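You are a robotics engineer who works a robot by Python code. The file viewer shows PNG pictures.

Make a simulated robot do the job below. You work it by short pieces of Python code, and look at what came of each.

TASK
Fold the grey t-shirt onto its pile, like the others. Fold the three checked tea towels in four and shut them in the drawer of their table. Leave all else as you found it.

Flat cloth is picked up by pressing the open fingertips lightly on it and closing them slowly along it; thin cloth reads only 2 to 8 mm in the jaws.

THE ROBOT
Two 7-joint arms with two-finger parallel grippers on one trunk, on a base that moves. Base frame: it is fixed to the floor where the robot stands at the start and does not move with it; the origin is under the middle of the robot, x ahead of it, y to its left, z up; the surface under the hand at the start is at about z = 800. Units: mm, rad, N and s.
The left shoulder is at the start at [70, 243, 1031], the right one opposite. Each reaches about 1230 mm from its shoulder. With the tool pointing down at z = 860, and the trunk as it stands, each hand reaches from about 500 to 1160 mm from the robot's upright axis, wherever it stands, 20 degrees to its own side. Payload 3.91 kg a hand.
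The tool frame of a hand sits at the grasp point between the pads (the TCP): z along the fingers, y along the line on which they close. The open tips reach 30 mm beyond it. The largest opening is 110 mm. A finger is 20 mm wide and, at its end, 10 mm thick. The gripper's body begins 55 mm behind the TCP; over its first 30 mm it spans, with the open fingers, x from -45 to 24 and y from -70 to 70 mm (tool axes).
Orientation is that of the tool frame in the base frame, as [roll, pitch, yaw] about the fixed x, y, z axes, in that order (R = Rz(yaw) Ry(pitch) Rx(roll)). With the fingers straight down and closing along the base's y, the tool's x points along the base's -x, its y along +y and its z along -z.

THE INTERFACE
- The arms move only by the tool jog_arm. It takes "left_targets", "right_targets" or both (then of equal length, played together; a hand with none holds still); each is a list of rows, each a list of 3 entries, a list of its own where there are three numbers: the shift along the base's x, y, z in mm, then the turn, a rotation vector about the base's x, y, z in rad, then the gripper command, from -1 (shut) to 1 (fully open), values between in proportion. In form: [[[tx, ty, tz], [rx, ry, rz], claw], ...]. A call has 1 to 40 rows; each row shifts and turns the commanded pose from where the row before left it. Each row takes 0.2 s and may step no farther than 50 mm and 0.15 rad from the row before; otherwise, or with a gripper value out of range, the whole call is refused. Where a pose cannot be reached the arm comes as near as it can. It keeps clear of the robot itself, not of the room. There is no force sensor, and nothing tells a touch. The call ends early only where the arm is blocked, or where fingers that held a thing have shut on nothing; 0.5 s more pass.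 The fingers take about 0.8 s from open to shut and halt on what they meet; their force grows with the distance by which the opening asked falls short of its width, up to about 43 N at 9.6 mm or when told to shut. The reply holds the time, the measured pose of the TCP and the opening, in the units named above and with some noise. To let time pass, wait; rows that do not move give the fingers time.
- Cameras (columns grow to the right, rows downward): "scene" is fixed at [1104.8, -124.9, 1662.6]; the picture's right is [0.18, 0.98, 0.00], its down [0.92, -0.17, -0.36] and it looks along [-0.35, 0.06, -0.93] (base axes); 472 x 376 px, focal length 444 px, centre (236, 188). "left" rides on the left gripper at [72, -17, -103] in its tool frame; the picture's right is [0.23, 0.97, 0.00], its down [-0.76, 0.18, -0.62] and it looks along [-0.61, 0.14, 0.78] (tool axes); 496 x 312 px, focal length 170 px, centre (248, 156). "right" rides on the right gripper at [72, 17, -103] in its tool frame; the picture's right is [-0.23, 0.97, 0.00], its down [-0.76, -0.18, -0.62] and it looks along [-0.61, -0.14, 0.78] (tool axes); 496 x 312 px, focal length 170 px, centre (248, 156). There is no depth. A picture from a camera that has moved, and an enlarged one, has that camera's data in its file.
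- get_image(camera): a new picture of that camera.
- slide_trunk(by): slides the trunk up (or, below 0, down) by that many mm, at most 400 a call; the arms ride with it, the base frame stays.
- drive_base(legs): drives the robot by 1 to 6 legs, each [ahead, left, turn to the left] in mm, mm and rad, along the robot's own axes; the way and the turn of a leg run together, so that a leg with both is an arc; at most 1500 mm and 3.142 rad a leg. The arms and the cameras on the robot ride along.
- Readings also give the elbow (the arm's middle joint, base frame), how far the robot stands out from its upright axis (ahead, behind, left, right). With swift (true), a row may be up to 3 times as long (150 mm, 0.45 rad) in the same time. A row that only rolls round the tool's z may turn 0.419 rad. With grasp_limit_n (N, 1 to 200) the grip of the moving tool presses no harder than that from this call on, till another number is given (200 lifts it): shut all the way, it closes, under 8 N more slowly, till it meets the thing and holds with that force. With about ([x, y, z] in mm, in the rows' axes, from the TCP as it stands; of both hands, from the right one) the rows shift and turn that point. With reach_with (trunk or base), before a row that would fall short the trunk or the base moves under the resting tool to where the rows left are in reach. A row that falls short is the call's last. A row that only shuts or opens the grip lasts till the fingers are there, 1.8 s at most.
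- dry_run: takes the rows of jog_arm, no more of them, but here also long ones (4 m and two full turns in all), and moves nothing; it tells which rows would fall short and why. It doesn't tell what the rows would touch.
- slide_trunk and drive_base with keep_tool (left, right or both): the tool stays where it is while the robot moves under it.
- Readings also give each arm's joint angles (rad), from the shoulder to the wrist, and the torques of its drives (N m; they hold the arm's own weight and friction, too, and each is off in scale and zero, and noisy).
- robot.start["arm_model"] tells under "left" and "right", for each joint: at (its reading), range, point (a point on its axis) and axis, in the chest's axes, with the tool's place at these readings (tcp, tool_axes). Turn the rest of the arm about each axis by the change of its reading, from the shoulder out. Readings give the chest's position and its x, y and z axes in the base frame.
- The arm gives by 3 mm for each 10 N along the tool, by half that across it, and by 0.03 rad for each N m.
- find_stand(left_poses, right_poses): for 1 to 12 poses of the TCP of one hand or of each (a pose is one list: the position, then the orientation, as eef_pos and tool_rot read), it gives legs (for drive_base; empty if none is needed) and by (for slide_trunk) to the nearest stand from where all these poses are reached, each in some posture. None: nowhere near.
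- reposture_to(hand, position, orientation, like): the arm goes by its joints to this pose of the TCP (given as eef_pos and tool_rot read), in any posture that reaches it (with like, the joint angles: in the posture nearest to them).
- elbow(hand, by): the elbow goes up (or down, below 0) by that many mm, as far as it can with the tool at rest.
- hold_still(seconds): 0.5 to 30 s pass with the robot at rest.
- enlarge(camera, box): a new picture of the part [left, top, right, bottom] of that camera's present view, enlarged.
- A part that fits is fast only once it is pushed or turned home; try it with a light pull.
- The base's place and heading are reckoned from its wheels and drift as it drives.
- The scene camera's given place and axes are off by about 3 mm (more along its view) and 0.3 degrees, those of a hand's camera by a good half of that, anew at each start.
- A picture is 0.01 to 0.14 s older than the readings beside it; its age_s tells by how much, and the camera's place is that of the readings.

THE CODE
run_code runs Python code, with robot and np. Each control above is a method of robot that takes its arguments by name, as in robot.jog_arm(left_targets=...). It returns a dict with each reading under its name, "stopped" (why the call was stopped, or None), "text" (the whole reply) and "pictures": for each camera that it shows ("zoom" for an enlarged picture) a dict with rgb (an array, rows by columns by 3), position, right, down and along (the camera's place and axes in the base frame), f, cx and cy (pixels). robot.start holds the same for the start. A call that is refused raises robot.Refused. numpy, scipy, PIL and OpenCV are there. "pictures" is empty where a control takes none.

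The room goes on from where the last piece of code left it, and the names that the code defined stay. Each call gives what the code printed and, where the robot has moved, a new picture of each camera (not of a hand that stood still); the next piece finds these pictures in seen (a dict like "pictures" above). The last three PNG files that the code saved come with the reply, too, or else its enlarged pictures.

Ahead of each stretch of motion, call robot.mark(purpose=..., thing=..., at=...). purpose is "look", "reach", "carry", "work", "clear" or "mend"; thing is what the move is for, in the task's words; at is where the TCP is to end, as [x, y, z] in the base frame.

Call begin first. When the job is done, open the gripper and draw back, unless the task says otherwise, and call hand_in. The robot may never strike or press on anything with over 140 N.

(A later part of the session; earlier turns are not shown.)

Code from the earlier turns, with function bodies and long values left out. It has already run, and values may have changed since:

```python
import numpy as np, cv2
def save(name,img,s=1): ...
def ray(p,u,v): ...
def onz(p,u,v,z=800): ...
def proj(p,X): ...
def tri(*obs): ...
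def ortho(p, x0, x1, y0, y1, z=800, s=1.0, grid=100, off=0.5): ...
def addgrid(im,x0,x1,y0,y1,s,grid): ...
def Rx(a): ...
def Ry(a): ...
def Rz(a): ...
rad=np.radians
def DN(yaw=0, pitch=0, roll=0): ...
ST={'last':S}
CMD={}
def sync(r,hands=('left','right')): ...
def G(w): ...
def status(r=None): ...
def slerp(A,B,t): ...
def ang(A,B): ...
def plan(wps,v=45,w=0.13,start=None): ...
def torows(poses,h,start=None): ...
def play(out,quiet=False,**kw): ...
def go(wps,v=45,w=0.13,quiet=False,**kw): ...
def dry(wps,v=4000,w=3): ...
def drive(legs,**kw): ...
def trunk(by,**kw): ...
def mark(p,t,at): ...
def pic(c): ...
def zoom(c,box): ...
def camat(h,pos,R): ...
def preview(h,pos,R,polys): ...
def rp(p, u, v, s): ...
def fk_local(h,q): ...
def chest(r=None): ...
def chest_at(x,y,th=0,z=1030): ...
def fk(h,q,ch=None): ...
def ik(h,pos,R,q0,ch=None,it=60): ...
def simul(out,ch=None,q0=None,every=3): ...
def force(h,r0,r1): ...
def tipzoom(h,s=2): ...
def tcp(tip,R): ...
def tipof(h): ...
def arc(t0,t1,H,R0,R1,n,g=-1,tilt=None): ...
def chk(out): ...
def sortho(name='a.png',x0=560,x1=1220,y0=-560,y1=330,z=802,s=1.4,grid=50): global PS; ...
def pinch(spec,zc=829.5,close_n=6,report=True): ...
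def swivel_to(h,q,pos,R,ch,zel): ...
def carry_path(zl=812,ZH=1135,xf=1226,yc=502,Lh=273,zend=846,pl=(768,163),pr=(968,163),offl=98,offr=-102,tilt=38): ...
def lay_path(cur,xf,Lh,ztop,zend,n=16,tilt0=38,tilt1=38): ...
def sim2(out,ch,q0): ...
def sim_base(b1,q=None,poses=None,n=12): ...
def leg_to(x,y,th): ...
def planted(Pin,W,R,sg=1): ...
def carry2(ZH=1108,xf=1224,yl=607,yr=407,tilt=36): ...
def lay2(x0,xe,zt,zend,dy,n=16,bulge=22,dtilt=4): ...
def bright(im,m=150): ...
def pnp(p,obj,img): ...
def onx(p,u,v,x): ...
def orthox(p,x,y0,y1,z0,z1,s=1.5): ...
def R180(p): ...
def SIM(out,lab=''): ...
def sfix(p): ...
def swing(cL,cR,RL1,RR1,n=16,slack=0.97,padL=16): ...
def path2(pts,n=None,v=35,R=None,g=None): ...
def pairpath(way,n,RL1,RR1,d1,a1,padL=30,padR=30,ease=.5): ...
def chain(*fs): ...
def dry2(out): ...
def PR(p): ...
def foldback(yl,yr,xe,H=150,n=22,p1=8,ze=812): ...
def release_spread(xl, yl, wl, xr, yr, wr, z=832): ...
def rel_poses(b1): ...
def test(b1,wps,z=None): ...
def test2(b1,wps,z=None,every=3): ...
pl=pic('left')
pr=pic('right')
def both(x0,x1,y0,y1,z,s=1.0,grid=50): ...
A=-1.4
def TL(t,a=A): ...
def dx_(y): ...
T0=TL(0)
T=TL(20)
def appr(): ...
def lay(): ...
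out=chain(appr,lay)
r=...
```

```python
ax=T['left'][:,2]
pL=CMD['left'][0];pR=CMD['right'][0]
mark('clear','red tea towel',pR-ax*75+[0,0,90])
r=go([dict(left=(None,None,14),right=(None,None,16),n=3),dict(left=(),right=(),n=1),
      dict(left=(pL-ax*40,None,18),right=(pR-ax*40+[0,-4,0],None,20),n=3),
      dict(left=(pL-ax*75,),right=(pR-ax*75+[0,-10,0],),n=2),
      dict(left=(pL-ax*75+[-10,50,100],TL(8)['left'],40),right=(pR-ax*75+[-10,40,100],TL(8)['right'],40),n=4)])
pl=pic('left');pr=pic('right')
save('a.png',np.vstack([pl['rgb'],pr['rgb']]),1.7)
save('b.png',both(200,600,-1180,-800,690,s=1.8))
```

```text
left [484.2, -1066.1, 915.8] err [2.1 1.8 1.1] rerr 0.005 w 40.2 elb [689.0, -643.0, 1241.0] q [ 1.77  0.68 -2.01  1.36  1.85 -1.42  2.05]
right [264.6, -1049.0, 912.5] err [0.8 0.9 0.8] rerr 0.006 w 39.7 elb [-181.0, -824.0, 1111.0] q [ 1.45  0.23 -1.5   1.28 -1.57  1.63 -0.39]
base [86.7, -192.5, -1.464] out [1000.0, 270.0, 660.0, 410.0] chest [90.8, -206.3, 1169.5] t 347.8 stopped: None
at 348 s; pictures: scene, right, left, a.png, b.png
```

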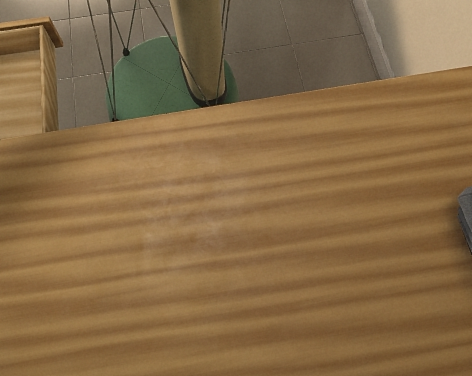

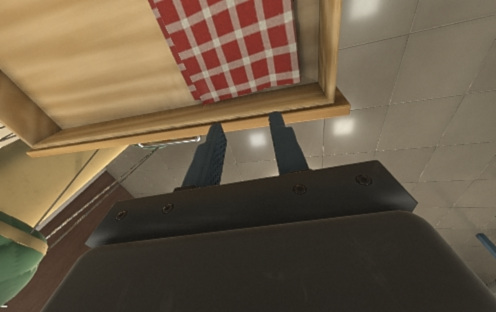

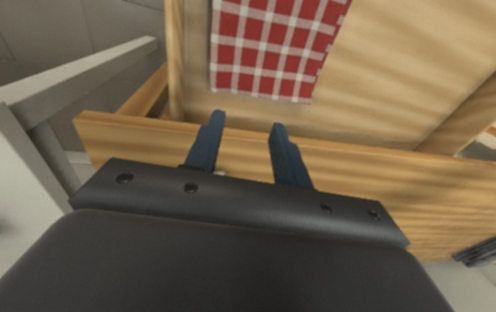

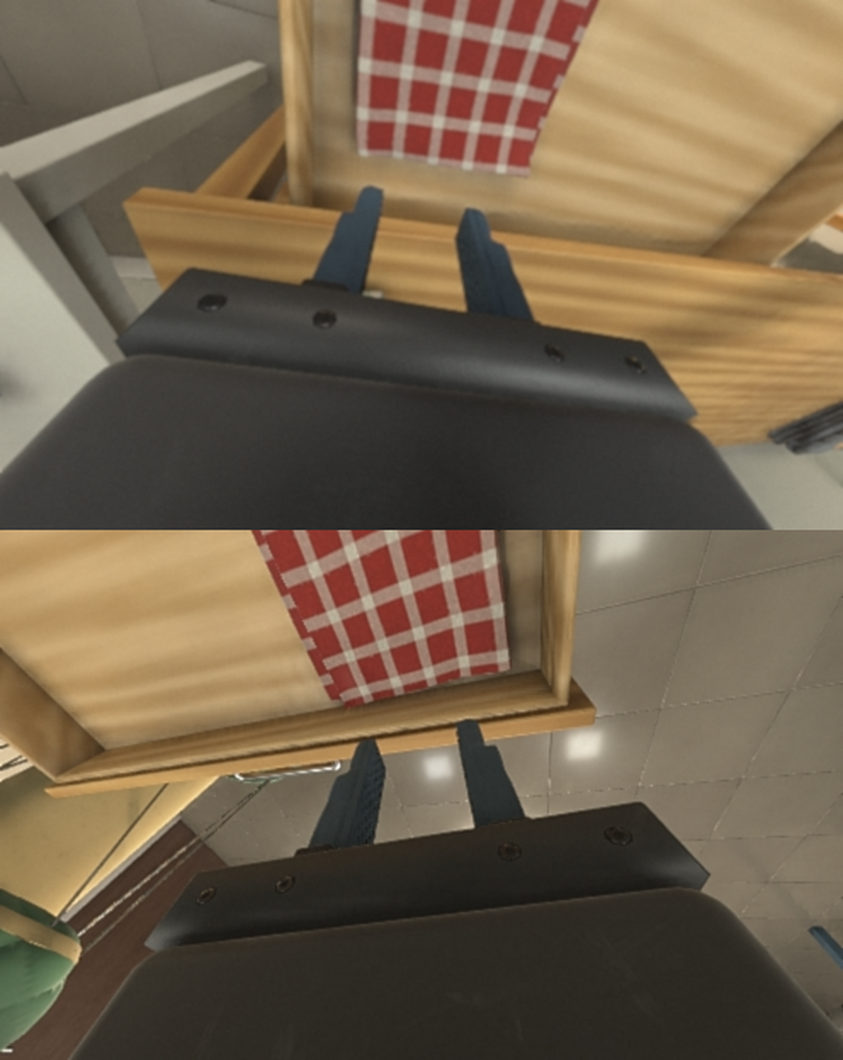

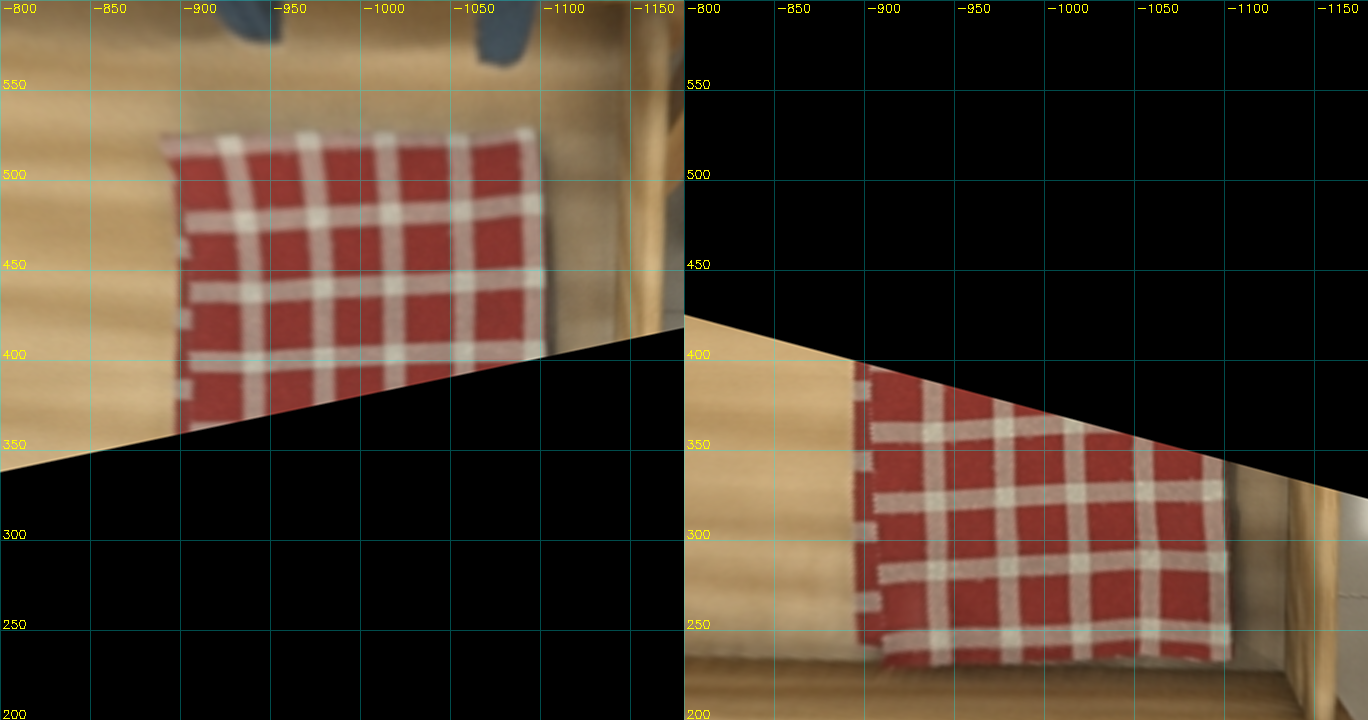

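```python
b1=(87,-192,-0.9)
print({h:rel_poses(b1)[h][0].round() for h in ('left','right')})
wps=[dict(left=([900,-620,1080],DN(-20),60),right=([740,-1050,1060],DN(-70,5),54))]
test2(b1,wps,every=3)
```

```text
{'left': array([ 889., -720.,  915.]), 'right': array([ 695., -822.,  912.])}
left 2 [ 892. -693.  960.] e0.001 elb [ 839. -225. 1253.] [ 1.8   0.71 -1.99  1.39  1.83 -1.44  1.81]
left 5 [ 895. -666. 1005.] e0.000 elb [ 844. -186. 1270.] [ 1.85  0.77 -1.96  1.47  1.81 -1.47  1.59]
left 8 [ 898. -638. 1050.] e0.000 elb [ 847. -147. 1283.] [ 1.9   0.84 -1.94  1.53  1.8  -1.49  1.35]
left 10 [ 900. -620. 1080.] e0.000 elb [ 847. -123. 1289.] [ 1.93  0.88 -1.91  1.57  1.8  -1.52  1.19]
left worst 0.001 elbow min [ 833. -251. 1239.] max [ 847. -123. 1289.]
right 2 [ 707. -884.  952.] e0.000 elb [ 222. -856. 1138.] [ 1.51  0.19 -1.51  1.09 -1.6   1.66 -0.92]
right 5 [ 720. -946.  993.] e0.000 elb [ 239. -847. 1167.] [ 1.56  0.15 -1.52  0.93 -1.62  1.66 -1.42]
right 8 [  732. -1009.  1033.] e0.000 elb [ 263. -829. 1192.] [ 1.61  0.1  -1.52  0.73 -1.65  1.63 -1.94]
right 10 [  740. -1050.  1060.] e0.000 elb [ 291. -806. 1208.] [ 1.64  0.03 -1.52  0.53 -1.65  1.6  -2.32]
right worst 0.000 elbow min [ 213. -860. 1117.] max [ 291. -806. 1208.]
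at 348 s; pictures: none, as the robot has not moved
```

```python
q=np.array(ST['last']['right_joint angles'])
for th in np.linspace(-1.464,0,9):
    ch=chest_at(90,-195,th,1170);q,e=ik('right',CMD['right'][0],CMD['right'][1],q,ch);print(round(th,2),'e%.3f'%e,fk('right',q,ch)[2][3].round(),q.round(2))
out=plan([dict(right=([740,-1050,1060],DN(-70,5),54)),dict(right=([690,-1030,830],DN(-90,0),54))])
simul(out,ch,{'right':q},every=4)
print([ (j['range']) for j in robot.start['arm_model']['right']['joints']] if 'joints' in robot.start['arm_model']['right'] else robot.start['arm_model']['right'])
```

```text
-1.46 e0.000 [-170. -825. 1106.] [ 1.45  0.22 -1.5   1.24 -1.57  1.63 -0.42]
-1.28 e0.000 [-189. -863. 1106.] [ 1.43  0.48 -1.49  1.4  -1.56  1.62 -0.34]
-1.1 e0.000 [-202. -893. 1109.] [ 1.41  0.74 -1.47  1.54 -1.55  1.6  -0.28]
-0.92 e0.000 [-210. -914. 1117.] [ 1.39  1.   -1.45  1.66 -1.54  1.58 -0.23]
-0.73 e0.000 [-213. -926. 1133.] [ 1.36  1.26 -1.44  1.76 -1.51  1.54 -0.21]
-0.55 e0.000 [-210. -927. 1161.] [ 1.32  1.53 -1.45  1.85 -1.48  1.48 -0.22]
-0.37 e0.000 [-201. -916. 1199.] [ 1.28  1.8  -1.48  1.9  -1.43  1.41 -0.26]
-0.18 e0.001 [-183. -895. 1238.] [ 1.26  2.05 -1.55  1.93 -1.39  1.33 -0.32]
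0.0 e0.001 [-159. -866. 1268.] [ 1.27  2.3  -1.64  1.94 -1.35  1.27 -0.4 ]
right 3 [  383. -1050.   949.] e0.000 elb [ -76. -920. 1250.] [ 1.26  2.11 -1.49  1.89 -1.4   1.39 -0.71]
right 7 [  502. -1050.   986.] e0.000 elb [  21. -959. 1223.] [ 1.26  1.91 -1.36  1.79 -1.47  1.51 -1.07]
right 11 [  621. -1050.  1023.] e0.000 elb [ 129. -978. 1192.] [ 1.28  1.7  -1.24  1.64 -1.57  1.63 -1.49]
right 15 [  740. -1050.  1060.] e0.000 elb [ 245. -972. 1166.] [ 1.34  1.47 -1.17  1.43 -1.7   1.71 -1.98]
right 19 [  707. -1037.   907.] e0.000 elb [ 212. -976. 1159.] [ 1.17  1.54 -1.29  1.5  -1.6   1.44 -1.72]
right 21 [  690. -1030.   830.] e0.000 elb [ 210. -976. 1152.] [ 1.09  1.53 -1.36  1.5  -1.57  1.3  -1.61]
right worst 0.000 elbow min [-140. -979. 1152.] max [ 245. -881. 1264.]
{'at': [1.79315, 1.0287, -1.58895, 1.7647, -1.4296, 1.71269, -2.39651], 'range': [[-1.15192, 2.96706], [-0.40143, 2.56563], [-2.56563, 2.56563], [0.03491, 2.51327], [-2.86234, 2.86234], [-2.00713, 2.00713], [-3.00197, 3.00197]], 'point': [[60.3, -155.3, 1.4], [60.3, -242.0, 1.4], [141.8, -380.9, 20.7], [363.0, -686.0, 72.4], [503.1, -606.3, 102.4], [749.3, -378.4, 154.2], [750.2, -378.5, 99.2]], 'axis': [[0.0, -1.0, 0.0005], [0.2297, -0.0005, -0.9733], [0.5022, -0.8565, 0.119], [-0.2146, 0.0098, 0.9767], [0.7253, 0.6713, 0.1526], [-0.6778, 0.7351, -0.0122], [0.0166, -0.0013, -0.9999]], 'slides': [False, False, False, False, False, False, False], 'tcp': [752.5, -378.7, -35.8], 'tool_axes': [[-0.9999, 0.0001, -0.0166], [0.0001, 1.0, -0.0013], [0.0166, -0.0013, -0.9999]]}
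at 348 s; pictures: none, as the robot has not moved
```

```python
mark('reach','green tea towel',[730,-1040,1040])
r=drive([leg_to(90,-195,-0.7)])
P0l=pic('left');P0r=pic('right')
out=plan([dict(left=([900,-560,1080],DN(-35,5),60),right=([735,-1040,1045],DN(-70,8),54))],v=40)
SIM(out)
if dry2(out):
    r=play(out)
    pl=pic('left');pr=pic('right')
    save('a.png',R180(pr) if isinstance(R180(pr),np.ndarray) else pr['rgb'],2)
    save('b.png',ortho(pr,580,960,-1300,-900,z=815,s=2.4,grid=50))
```

```text
left [986.7, -537.4, 916.0] err [0. 0. 0.] rerr 0.000 w 40.2 elb [835.0, -93.0, 1241.0] q [ 1.77  0.68 -2.01  1.36  1.85 -1.42  2.05]
right [818.2, -679.4, 912.8] err [0. 0. 0.] rerr 0.000 w 39.7 elb [343.0, -833.0, 1111.0] q [ 1.45  0.23 -1.5   1.28 -1.57  1.63 -0.39]
base [93.0, -196.2, -0.694] out [1000.0, 270.0, 660.0, 410.0] chest [102.9, -201.7, 1169.5] t 350.6 stopped: None
 left err 0.001 elb y -98.0 -54.0 zmin 1240.0 q end [ 1.91  0.73 -1.87  1.62  1.74 -1.44  0.93] qmin [ 1.77  0.67 -2.    1.36  1.74 -1.44  0.93] qmax [ 1.91  0.73 -1.87  1.62  1.84 -1.43  1.94]
 right err 0.000 elb y -910.0 -840.0 zmin 1116.0 q end [ 1.62  0.48 -1.52  1.03 -1.69  1.58 -2.06] qmin [ 1.47  0.25 -1.53  1.03 -1.69  1.58 -2.06] qmax [ 1.62  0.48 -1.5   1.24 -1.58  1.66 -0.55]
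every row is in reach
left [900.8, -560.9, 1077.8] err [ 0.8 -0.9 -2.2] rerr 0.004 w 60.2 elb [824.0, -45.0, 1304.0] q [ 1.92  0.75 -1.87  1.65  1.74 -1.44  0.94]
right [736.1, -1040.6, 1043.1] err [ 1.1 -0.6 -1.9] rerr 0.004 w 54.7 elb [225.0, -914.0, 1200.0] q [ 1.62  0.49 -1.52  1.07 -1.69  1.59 -2.04]
base [92.9, -196.3, -0.696] out [1080.0, 270.0, 680.0, 550.0] chest [101.5, -203.7, 1170.3] t 354.1 stopped: None
at 354 s; pictures: scene, right, left, a.png, b.png
```

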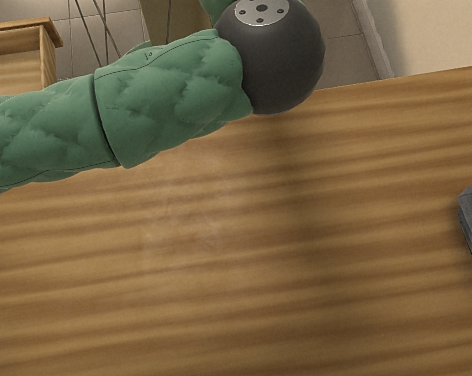

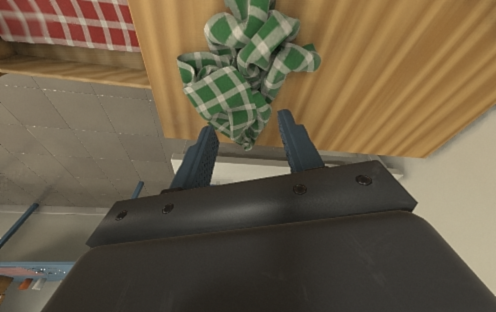

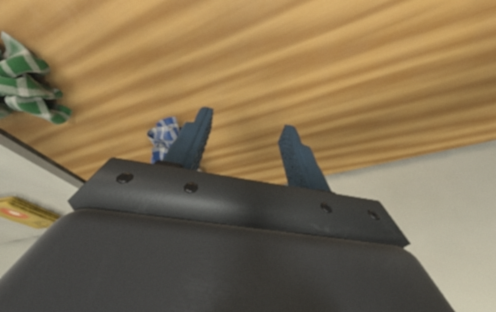

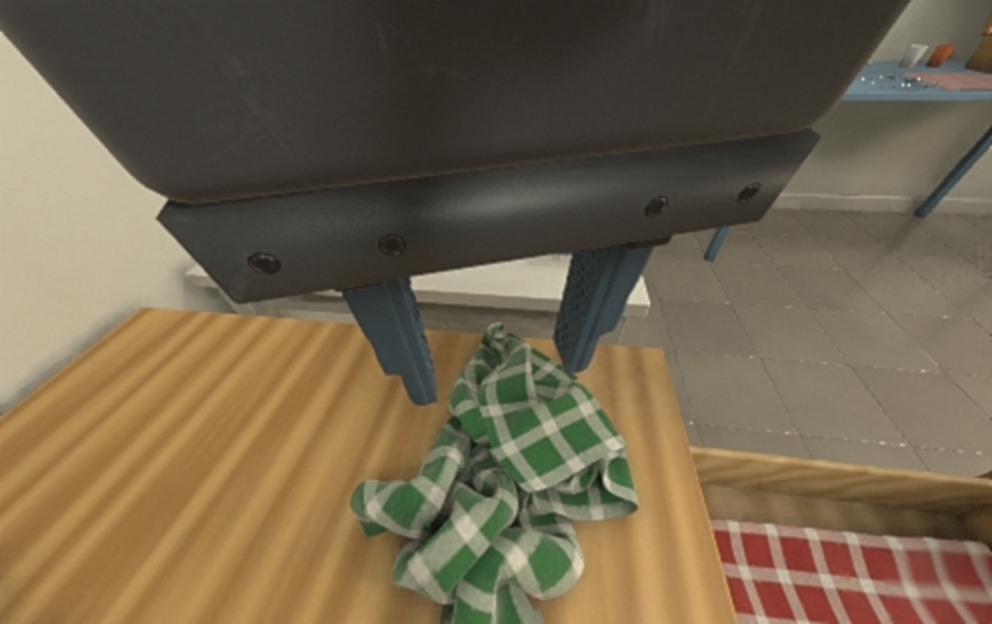

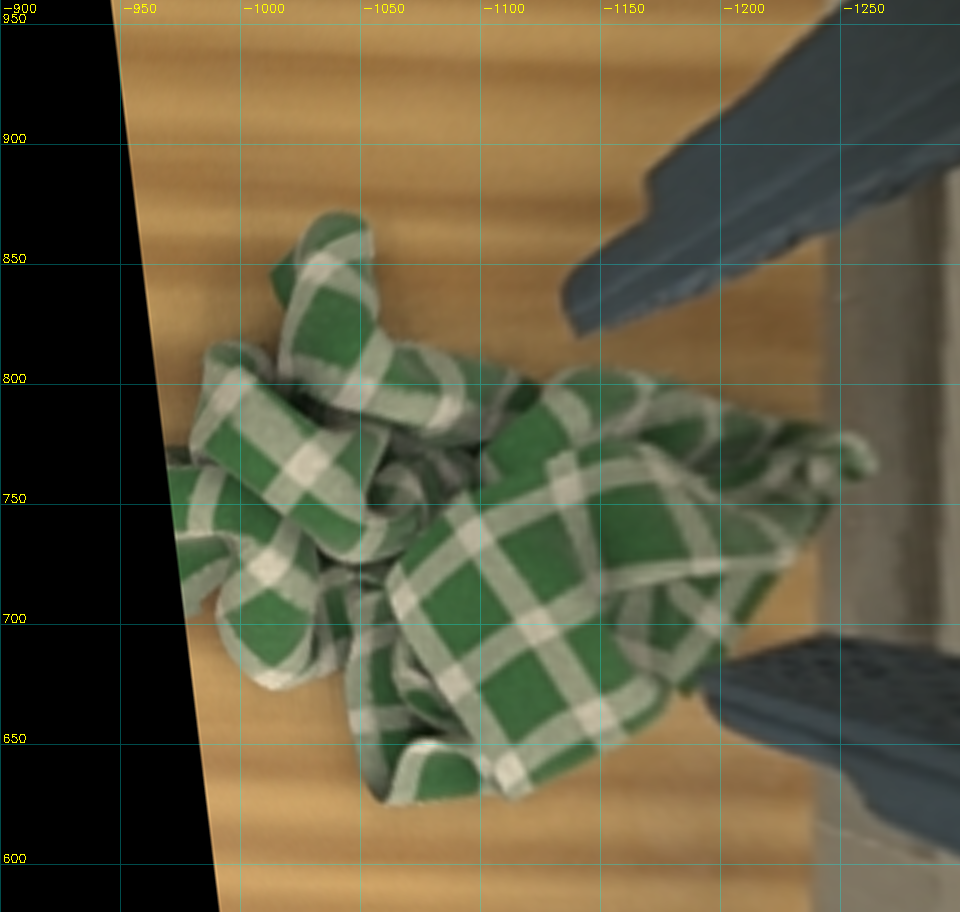

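```python
z1=zoom('right',[165,0,335,160]);save('a.png',z1['rgb'][::-1,::-1],1.5)
z2=zoom('right',[170,40,260,130]);save('b.png',z2['rgb'][::-1,::-1],1.6)
z3=zoom('right',[220,0,330,90]);save('c.png',z3['rgb'][::-1,::-1],1.6)
print(z1['rgb'].shape,z2['rgb'].shape,z3['rgb'].shape)
```

```text
(312, 496, 3) (312, 496, 3) (312, 496, 3)
at 354 s; pictures: a.png, b.png, c.png
```

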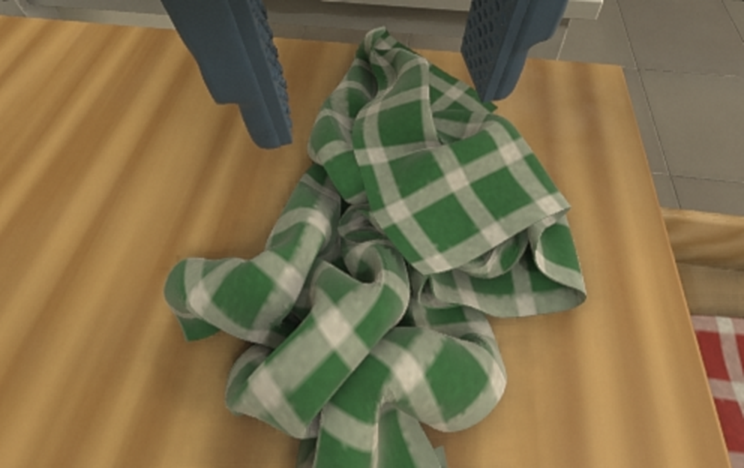

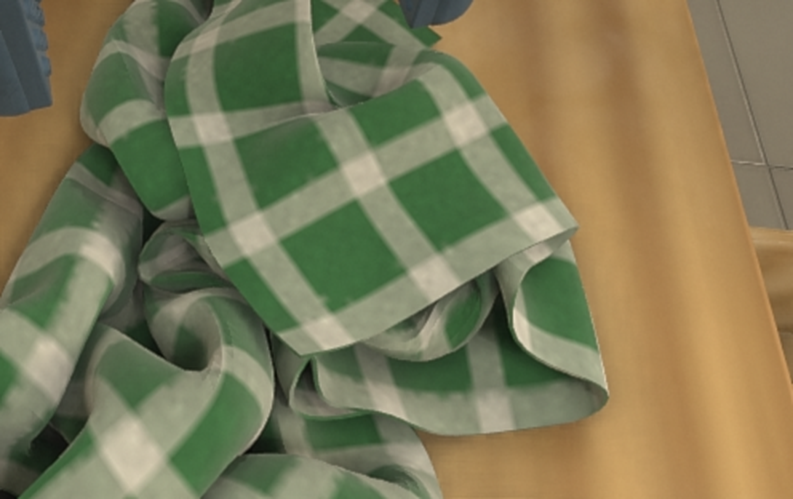

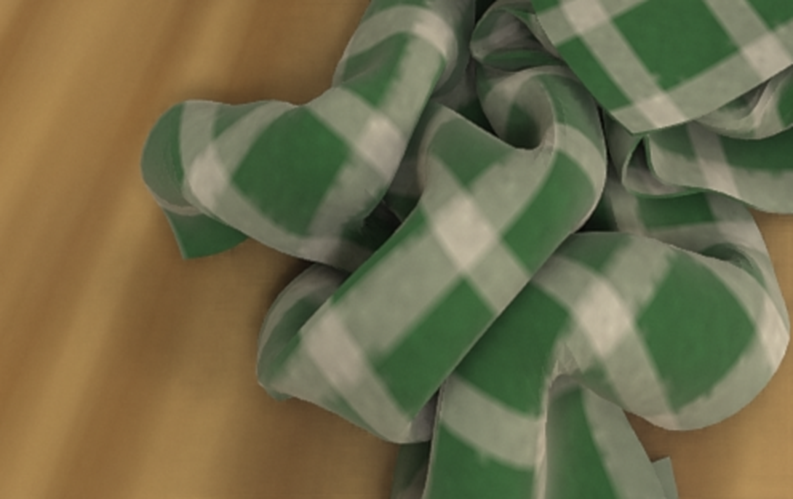

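```python
GA=pr;GZ=z2
def zp(z,u,v,s): return rp(z,u,v,s)
obsA=zp(z2,303,356,1.6)
for zz in (830,845,860): print(zz,onz(*obsA,zz).round(1),onz(*zp(z2,577,229,1.6),zz).round(1),onz(*zp(z2,170,120,1.6),zz).round(1))
q0=np.array(ST['last']['right_joint angles'])
for lab,R in [('a',DN(-10,0,-40)),('a2',DN(-25,0,-40)),('a3',DN(0,0,-40)),('b',DN(-190,0,40)),('b2',DN(-170,0,40))]:
    out=plan([dict(right=(np.array([720,-1065,850])-100*R[:,2],R,40)),dict(right=([720,-1065,850],))])
    print(lab,R[:,2].round(2));SIM(out)
zl=zoom('left',[0,15,110,135]);save('a.png',zl['rgb'][::-1,::-1],2)
```

```text
830 [  717.6 -1055.5   830. ] [  631.  -1103.9   830. ] [  769.6 -1129.8   830. ]
845 [  717.9 -1050.5   845. ] [  635.4 -1096.5   845. ] [  767.3 -1121.2   845. ]
860 [  718.1 -1045.5   860. ] [  639.9 -1089.2   860. ] [  765.  -1112.5   860. ]
a [-0.11 -0.63 -0.77]
 right err 0.000 elb y -909.0 -895.0 zmin 1148.0 q end [ 1.55  0.41 -1.92  1.1  -2.12  1.42 -2.82] qmin [ 1.55  0.41 -1.92  1.04 -2.12  1.42 -2.82] qmax [ 1.64  0.47 -1.56  1.24 -1.72  1.61 -2.14]
a2 [-0.27 -0.58 -0.77]
 right err 0.000 elb y -906.0 -867.0 zmin 1140.0 q end [ 1.54  0.34 -1.91  0.96 -2.04  1.55 -2.68] qmin [ 1.54  0.31 -1.91  0.96 -2.04  1.55 -2.68] qmax [ 1.62  0.45 -1.57  1.05 -1.73  1.67 -2.14]
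a3 [ 0.   -0.64 -0.77]
 right err 0.000 elb y -912.0 -907.0 zmin 1152.0 q end [ 1.56  0.46 -1.91  1.17 -2.17  1.32 -2.92] qmin [ 1.56  0.46 -1.91  1.05 -2.17  1.32 -2.92] qmax [ 1.65  0.48 -1.56  1.34 -1.72  1.59 -2.14]
b [-0.11 -0.63 -0.77]
 right err 0.000 elb y -926.0 -897.0 zmin 1082.0 q end [ 1.4   0.44 -1.6   1.1  -2.35  1.54  0.22] qmin [ 1.4   0.44 -1.6   1.08 -2.35  1.44 -1.92] qmax [ 1.61  0.54 -1.53  1.3  -1.72  1.69  0.27]
b2 [ 0.11 -0.63 -0.77]
 right err 0.000 elb y -937.0 -917.0 zmin 1078.0 q end [ 1.38  0.53 -1.58  1.23 -2.4   1.35 -0.02] qmin [ 1.38  0.5  -1.58  1.09 -2.4   1.35 -1.91] qmax [ 1.61  0.6  -1.52  1.43 -1.72  1.54  0.04]
at 354 s; pictures: a.png
```

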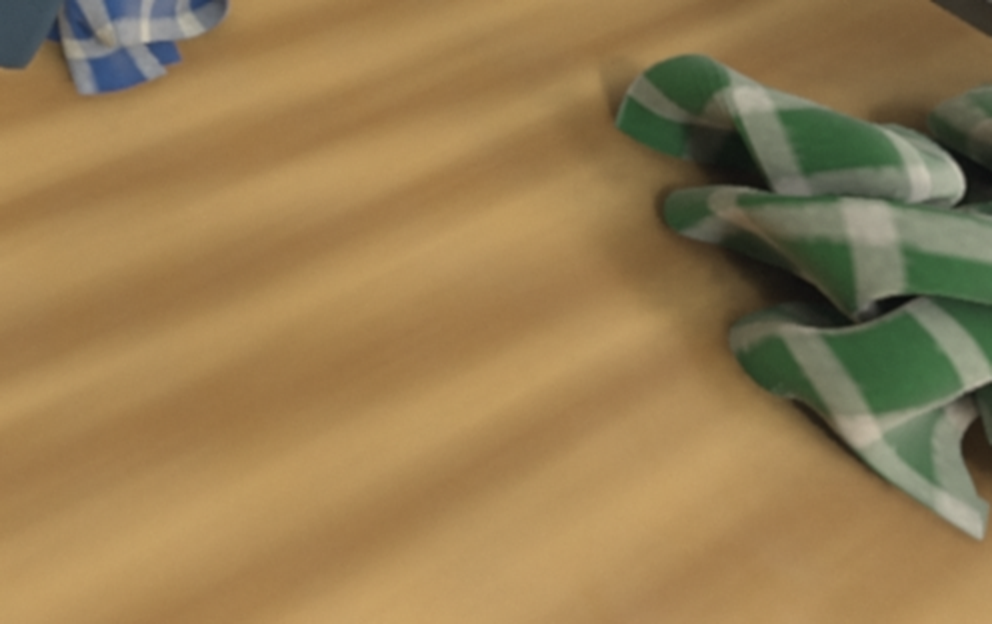

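```python
za=zoom('left',[0,20,60,70]);save('a.png',za['rgb'][::-1,::-1],2)
save('b.png',np.vstack([P0r['rgb'][::-1,::-1],P0l['rgb'][::-1,::-1]]),2)
zb=zoom('right',[205,0,325,60]);save('c.png',zb['rgb'][::-1,::-1],2)
```

```text
at 354 s; pictures: a.png, b.png, c.png
```

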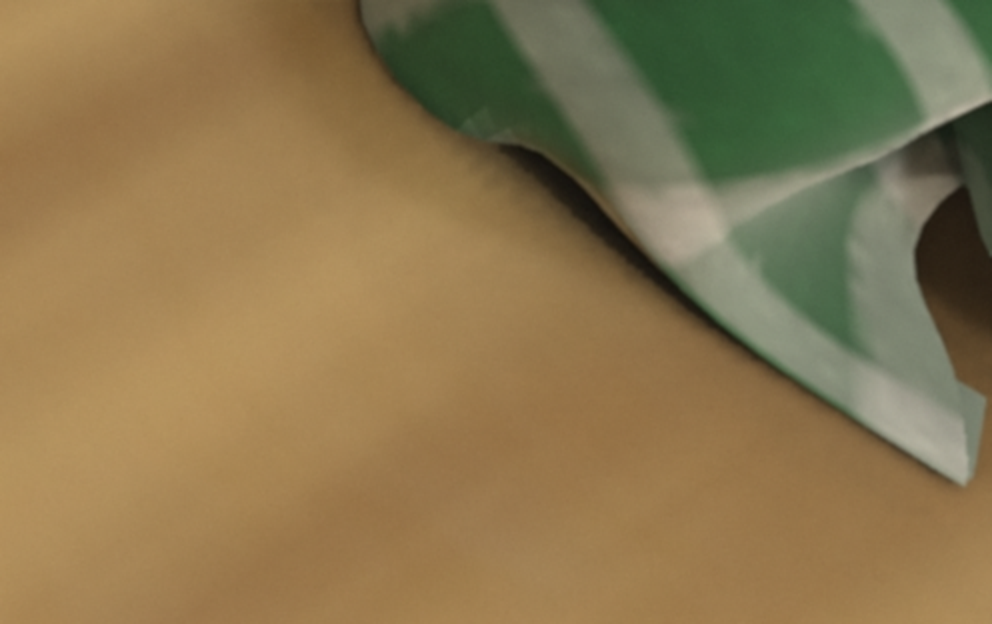

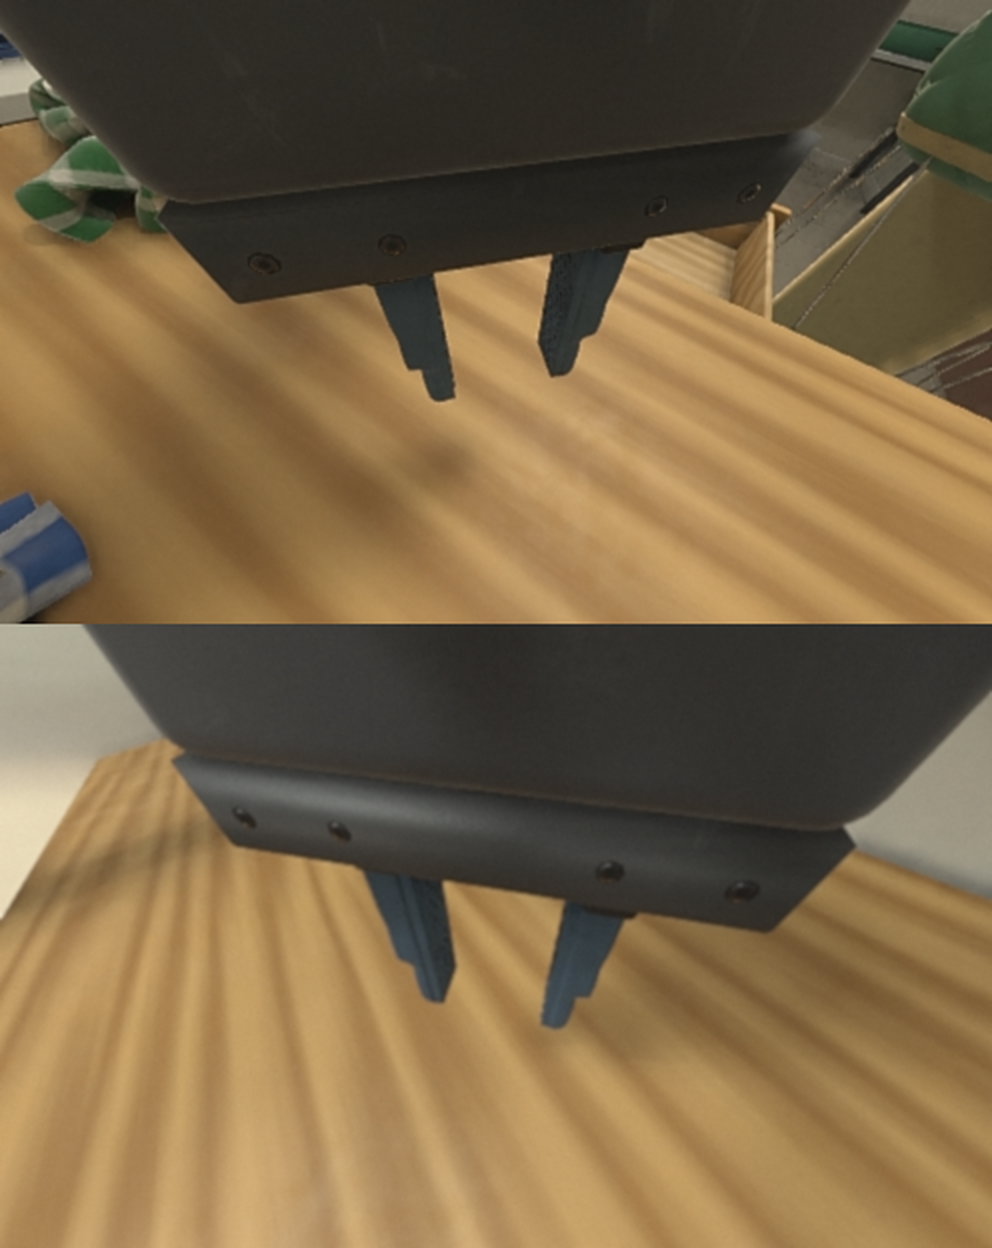

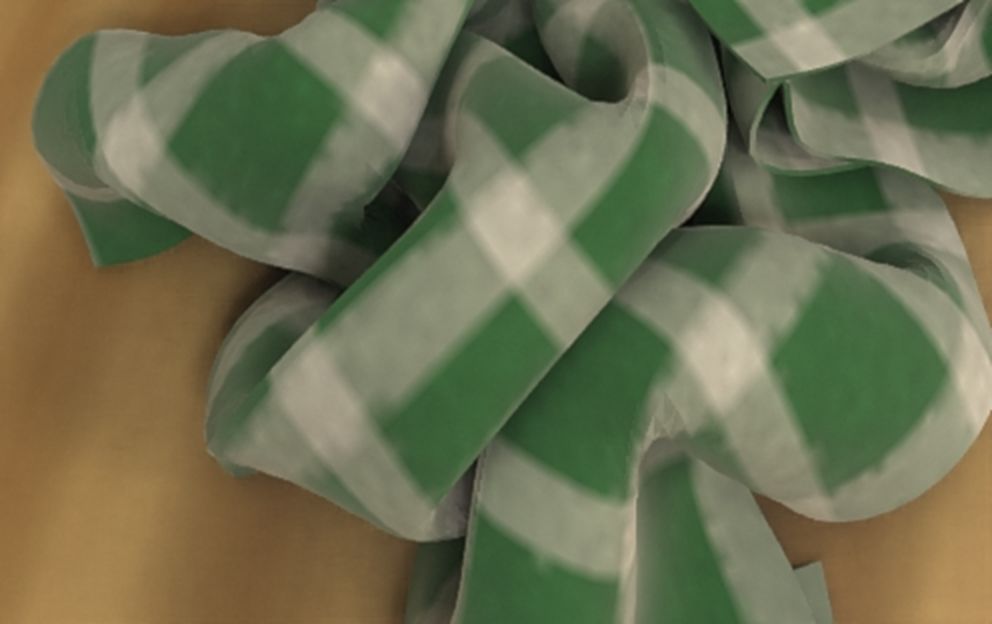

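```python
R=DN(-185,0,38);print(R.round(2))
p=np.array([718,-1052,850])-105*R[:,2]
mark('reach','green tea towel, top corner',[718,-1050,850])
out=plan([dict(right=(p,R,40))],w=0.14);chk(out);SIM(out)
r=play(out)
pr=pic('right');GB=zoom('right',[170,30,330,150]);save('a.png',GB['rgb'][::-1,::-1],2)
```

```text
[[ 1.   -0.07 -0.05]
 [-0.09 -0.79 -0.61]
 [ 0.    0.62 -0.79]]
right 15 max step 8.3 0.136
 right err 0.000 elb y -928.0 -910.0 zmin 1119.0 q end [ 1.47  0.48 -1.57  1.32 -2.29  1.66  0.23] qmin [ 1.47  0.48 -1.58  1.08 -2.29  1.44 -1.9 ] qmax [ 1.61  0.55 -1.53  1.34 -1.72  1.66  0.23]
left [900.6, -560.5, 1078.3] err [ 0.6 -0.5 -1.7] rerr 0.002 w 60.2 elb [824.0, -45.0, 1304.0] q [ 1.92  0.75 -1.87  1.64  1.74 -1.44  0.94]
right [723.7, -987.8, 931.0] err [ 0.1 -0.2 -1.7] rerr 0.006 w 39.7 elb [226.0, -911.0, 1120.0] q [ 1.47  0.49 -1.56  1.35 -2.31  1.68  0.24]
base [92.9, -196.3, -0.696] out [1040.0, 270.0, 680.0, 550.0] chest [101.1, -203.2, 1170.3] t 357.9 stopped: None
at 358 s; pictures: scene, right, a.png
```

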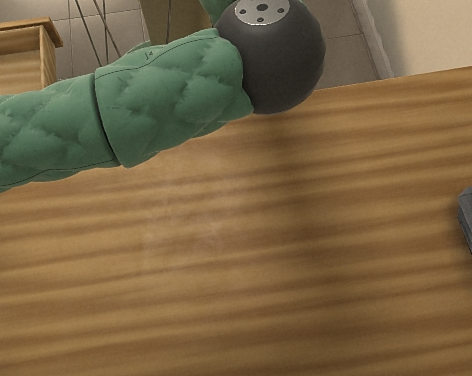

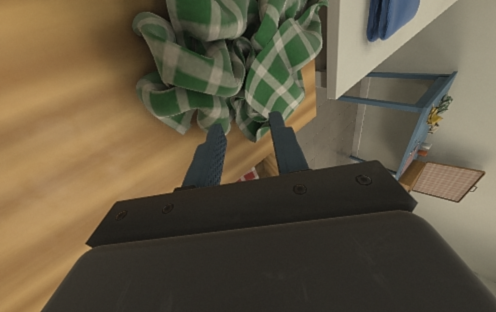

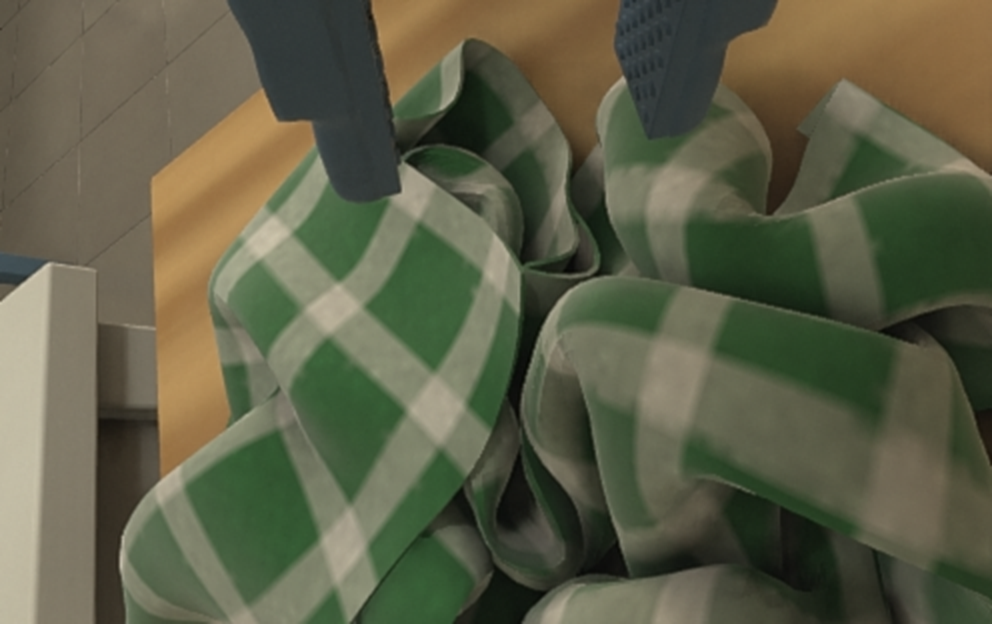

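```python
pts={'corner':((303,356),(521,266)),'x1':((322,331),(502,263)),'x2':((254,236),(437,408)),'x3':((434,274),(403,190)),'x4':((360,174),(334,308)),'x5':((213,129),(342,535)),'x6':((467,124),(266,236)),'lowfold':((607,398),(470,40))}
for k,(a,b) in pts.items():
    X,e=tri(rp(GZ,*a,1.6),rp(GB,*b,2));print(k,X.round(1),np.round(e,1))
print('lobe1 cross',tri(rp(zb,520,222,2),rp(GB,680,375,2)))
print('lobe2 cross',tri(rp(zb,722,350,2),rp(GB,668,200,2)))
print('lobe1 cross2',tri(rp(zb,322,400,2),rp(GB,912,480,2)))
```

```text
corner [  717.6 -1049.7   846.2] [0.5 0.5]
x1 [  712.1 -1058.2   841.1] [1.1 1.1]
x2 [  735.1 -1084.1   844.8] [0.3 0.3]
x3 [  680.  -1077.5   845.7] [0. 0.]
x4 [  702.6 -1102.9   853.7] [0.5 0.5]
x5 [  751.3 -1115.7   850.7] [0.4 0.4]
x6 [  667.7 -1126.7   850.5] [0.1 0.1]
lowfold [  625.1 -1059.8   813. ] [0.4 0.4]
lobe1 cross (array([  758.80250995, -1017.55254436,   858.76034655]), [1.1073464024457478, 1.1073464024454018])
lobe2 cross (array([  723.88576861, -1007.06090412,   848.29386564]), [0.7411276372486993, 0.741127637248683])
lobe1 cross2 (array([ 787.46046086, -990.32622001,  851.76188281]), [1.2887754088713936, 1.2887754088711394])
at 358 s; pictures: none, as the robot has not moved
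```

```python
R=DN(-185,0,45)
r=go([dict(right=(planted([712,-1028,864],40,R),R),v=25),dict(right=(planted([712,-1044,834],40,R),),v=14),dict(right=(planted([711,-1068,832],40,R),),v=8)])
GC=zoom('right',[190,60,310,160]);save('a.png',GC['rgb'][::-1,::-1],2)
```

```text
left [900.6, -560.8, 1078.1] err [ 0.6 -0.8 -1.9] rerr 0.004 w 60.2 elb [824.0, -45.0, 1304.0] q [ 1.92  0.75 -1.87  1.64  1.74 -1.44  0.94]
right [711.0, -1062.2, 865.6] err [-0.6 -1.2 -1.8] rerr 0.008 w 39.7 elb [221.0, -911.0, 1096.0] q [ 1.42  0.49 -1.63  1.23 -2.44  1.55  0.23]
base [92.9, -196.3, -0.696] out [1080.0, 270.0, 680.0, 550.0] chest [101.2, -203.5, 1170.3] t 360.1 stopped: None
at 360 s; pictures: scene, right, a.png
```

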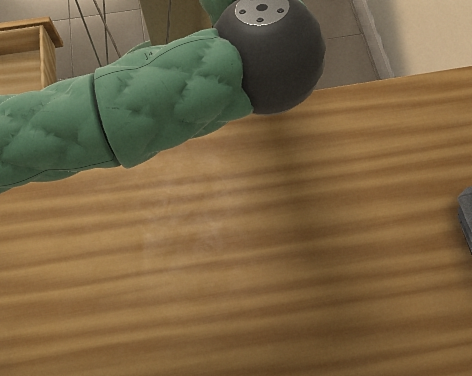

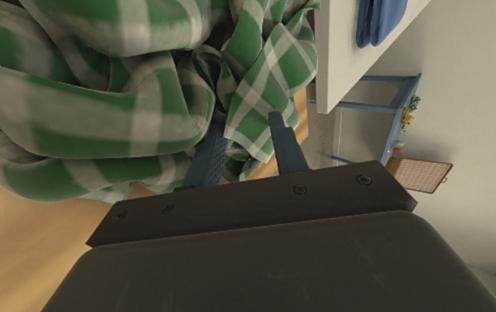

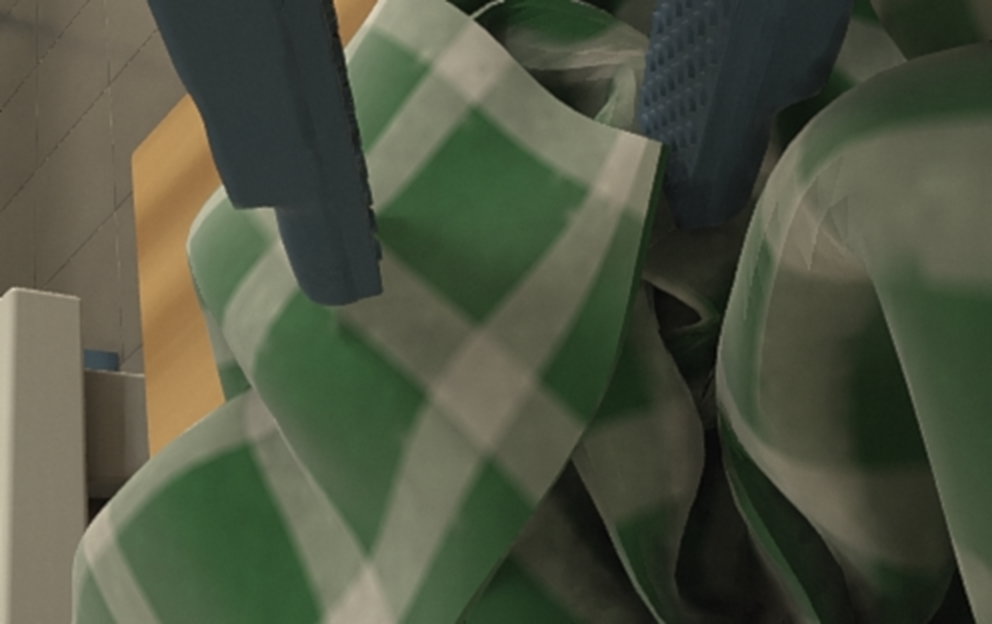

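```python
p=CMD['right'][0]+4*R[:,2]
r=go([dict(right=(p,None,0),n=7),dict(right=(),n=2)])
a=zoom('right',[190,60,310,160])['rgb'][::-1,::-1]
mark('work','green tea towel, shake out',p+[0,30,90])
r=go([dict(right=(p+[0,25,80],DN(-185,0,36)),v=22)])
b=zoom('right',[150,30,350,170])['rgb'][::-1,::-1]
save('a.png',np.vstack([a,b]),1.7)
```

```text
left [900.6, -560.7, 1078.2] err [ 0.6 -0.7 -1.8] rerr 0.004 w 60.2 elb [824.0, -45.0, 1304.0] q [ 1.92  0.75 -1.87  1.64  1.74 -1.44  0.94]
right [711.6, -1064.5, 863.1] err [ 0.2 -0.7 -1.4] rerr 0.004 w 1.8 elb [221.0, -910.0, 1095.0] q [ 1.42  0.49 -1.63  1.22 -2.43  1.54  0.22]
base [92.9, -196.3, -0.696] out [1080.0, 270.0, 680.0, 550.0] chest [101.2, -203.5, 1170.3] t 363.4 stopped: None
left [900.4, -560.6, 1078.4] err [ 0.4 -0.6 -1.6] rerr 0.002 w 60.2 elb [824.0, -45.0, 1304.0] q [ 1.92  0.75 -1.87  1.64  1.74 -1.44  0.94]
right [711.4, -1039.4, 943.2] err [ 0.  -0.6 -1.3] rerr 0.006 w 1.8 elb [211.0, -919.0, 1128.0] q [ 1.48  0.52 -1.54  1.28 -2.27  1.63  0.15]
base [92.9, -196.3, -0.696] out [1070.0, 270.0, 680.0, 560.0] chest [100.9, -203.2, 1170.3] t 364.7 stopped: None
at 365 s; pictures: scene, right, a.png
```

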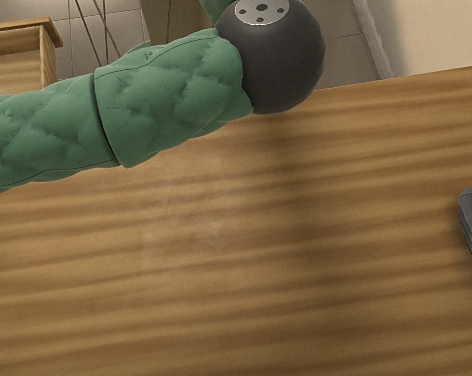

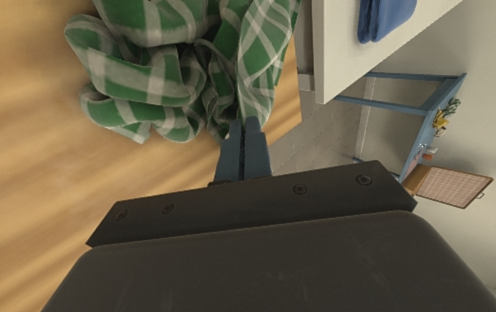

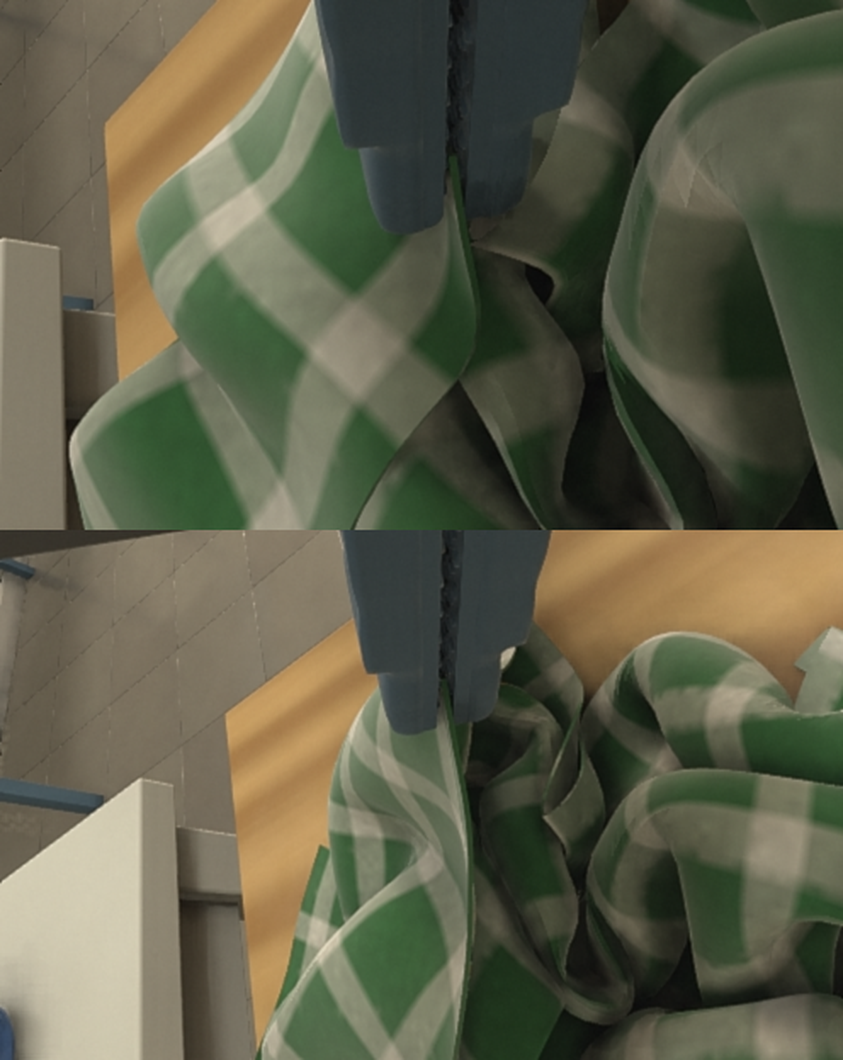

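```python
RR=DN(-130,0,50);RL=DN(-120,60)
out=path2(dict(right=[[725,-1010,1150],[700,-900,1400],[650,-790,1545]],left=[[880,-552,1030],[850,-548,1000],[822,-558,985]]),n=20,R=dict(right=RR,left=RL),g=dict(left=70))
chk(out);SIM(out)
if dry2(out):
    mark('work','green tea towel, shake out',out['right'][-1][0])
    r=play(out)
    save('a.png',pic('left')['rgb'][::-1,::-1],2)
```

```text
right 20 max step 41.3 0.058
left 20 max step 7.0 0.100
 right err 0.001 elb y -926.0 -886.0 zmin 1136.0 q end [ 2.06  0.54 -1.22  1.59 -1.9   1.72 -0.59] qmin [ 1.5   0.51 -1.54  1.27 -2.27  1.62 -0.59] qmax [ 2.06  0.56 -1.22  1.59 -1.9   1.72  0.11]
 left err 0.000 elb y -43.0 105.0 zmin 1111.0 q end [ 1.36  1.04 -1.44  1.8   2.28 -0.79 -1.01] qmin [ 1.36  0.76 -1.86  1.65  1.67 -1.4  -1.01] qmax [ 1.9   1.06 -1.44  1.87  2.28 -0.75  0.89]
every row is in reach
left [835.7, -535.8, 998.5] err [ 0.7 -0.3 -1.5] rerr 0.003 w 69.1 elb [815.0, 104.0, 1113.0] q [ 1.36  1.05 -1.43  1.82  2.27 -0.78 -1.  ]
right [631.9, -775.0, 1563.2] err [-0.5  0.2 -1.1] rerr 0.005 w 1.8 elb [146.0, -884.0, 1414.0] q [ 2.08  0.55 -1.22  1.61 -1.89  1.73 -0.58]
base [92.9, -196.3, -0.696] out [840.0, 270.0, 780.0, 580.0] chest [100.0, -200.9, 1169.0] t 370.3 stopped: None
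at 371 s; pictures: scene, right, left, a.png
```

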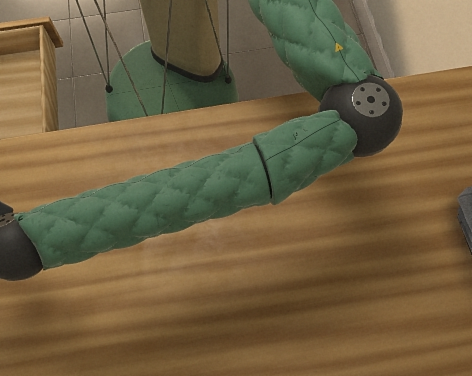

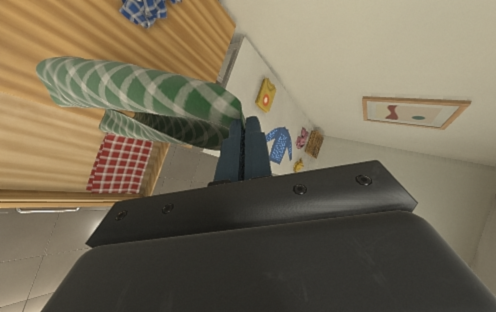

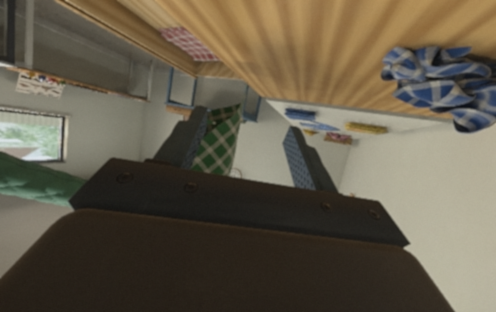

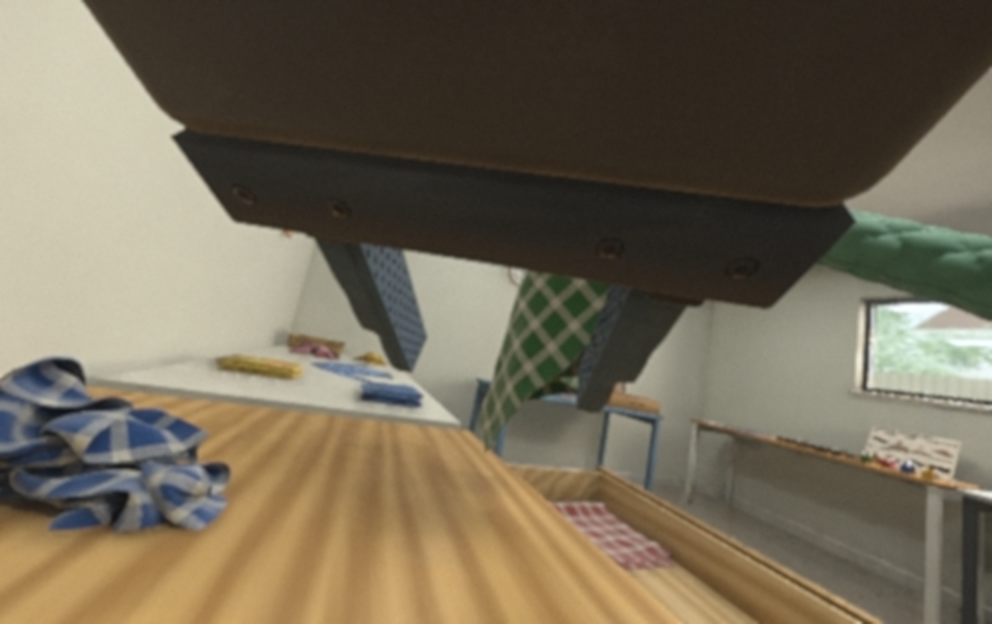

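```python
mark('carry','green tea towel to the free part of the table',[878,-296,1563])
r=drive([leg_to(90,-200,0)])
ps=pic('scene');pl=pic('left');pr=pic('right')
save('a.png',ps['rgb'],2);save('b.png',np.vstack([pl['rgb'][::-1,::-1],pr['rgb']]),2)
```

```text
left [876.5, 23.0, 998.4] err [0. 0. 0.] rerr 0.000 w 69.1 elb [448.0, 497.0, 1113.0] q [ 1.36  1.05 -1.43  1.82  2.27 -0.78 -1.  ]
right [875.4, -291.0, 1563.2] err [0. 0. 0.] rerr 0.000 w 1.8 elb [575.0, -688.0, 1414.0] q [ 2.08  0.55 -1.22  1.61 -1.9   1.73 -0.58]
base [88.6, -202.1, 0.003] out [840.0, 270.0, 780.0, 580.0] chest [98.4, -196.2, 1169.0] t 374.7 stopped: None
at 377 s; pictures: scene, right, left, a.png, b.png
```

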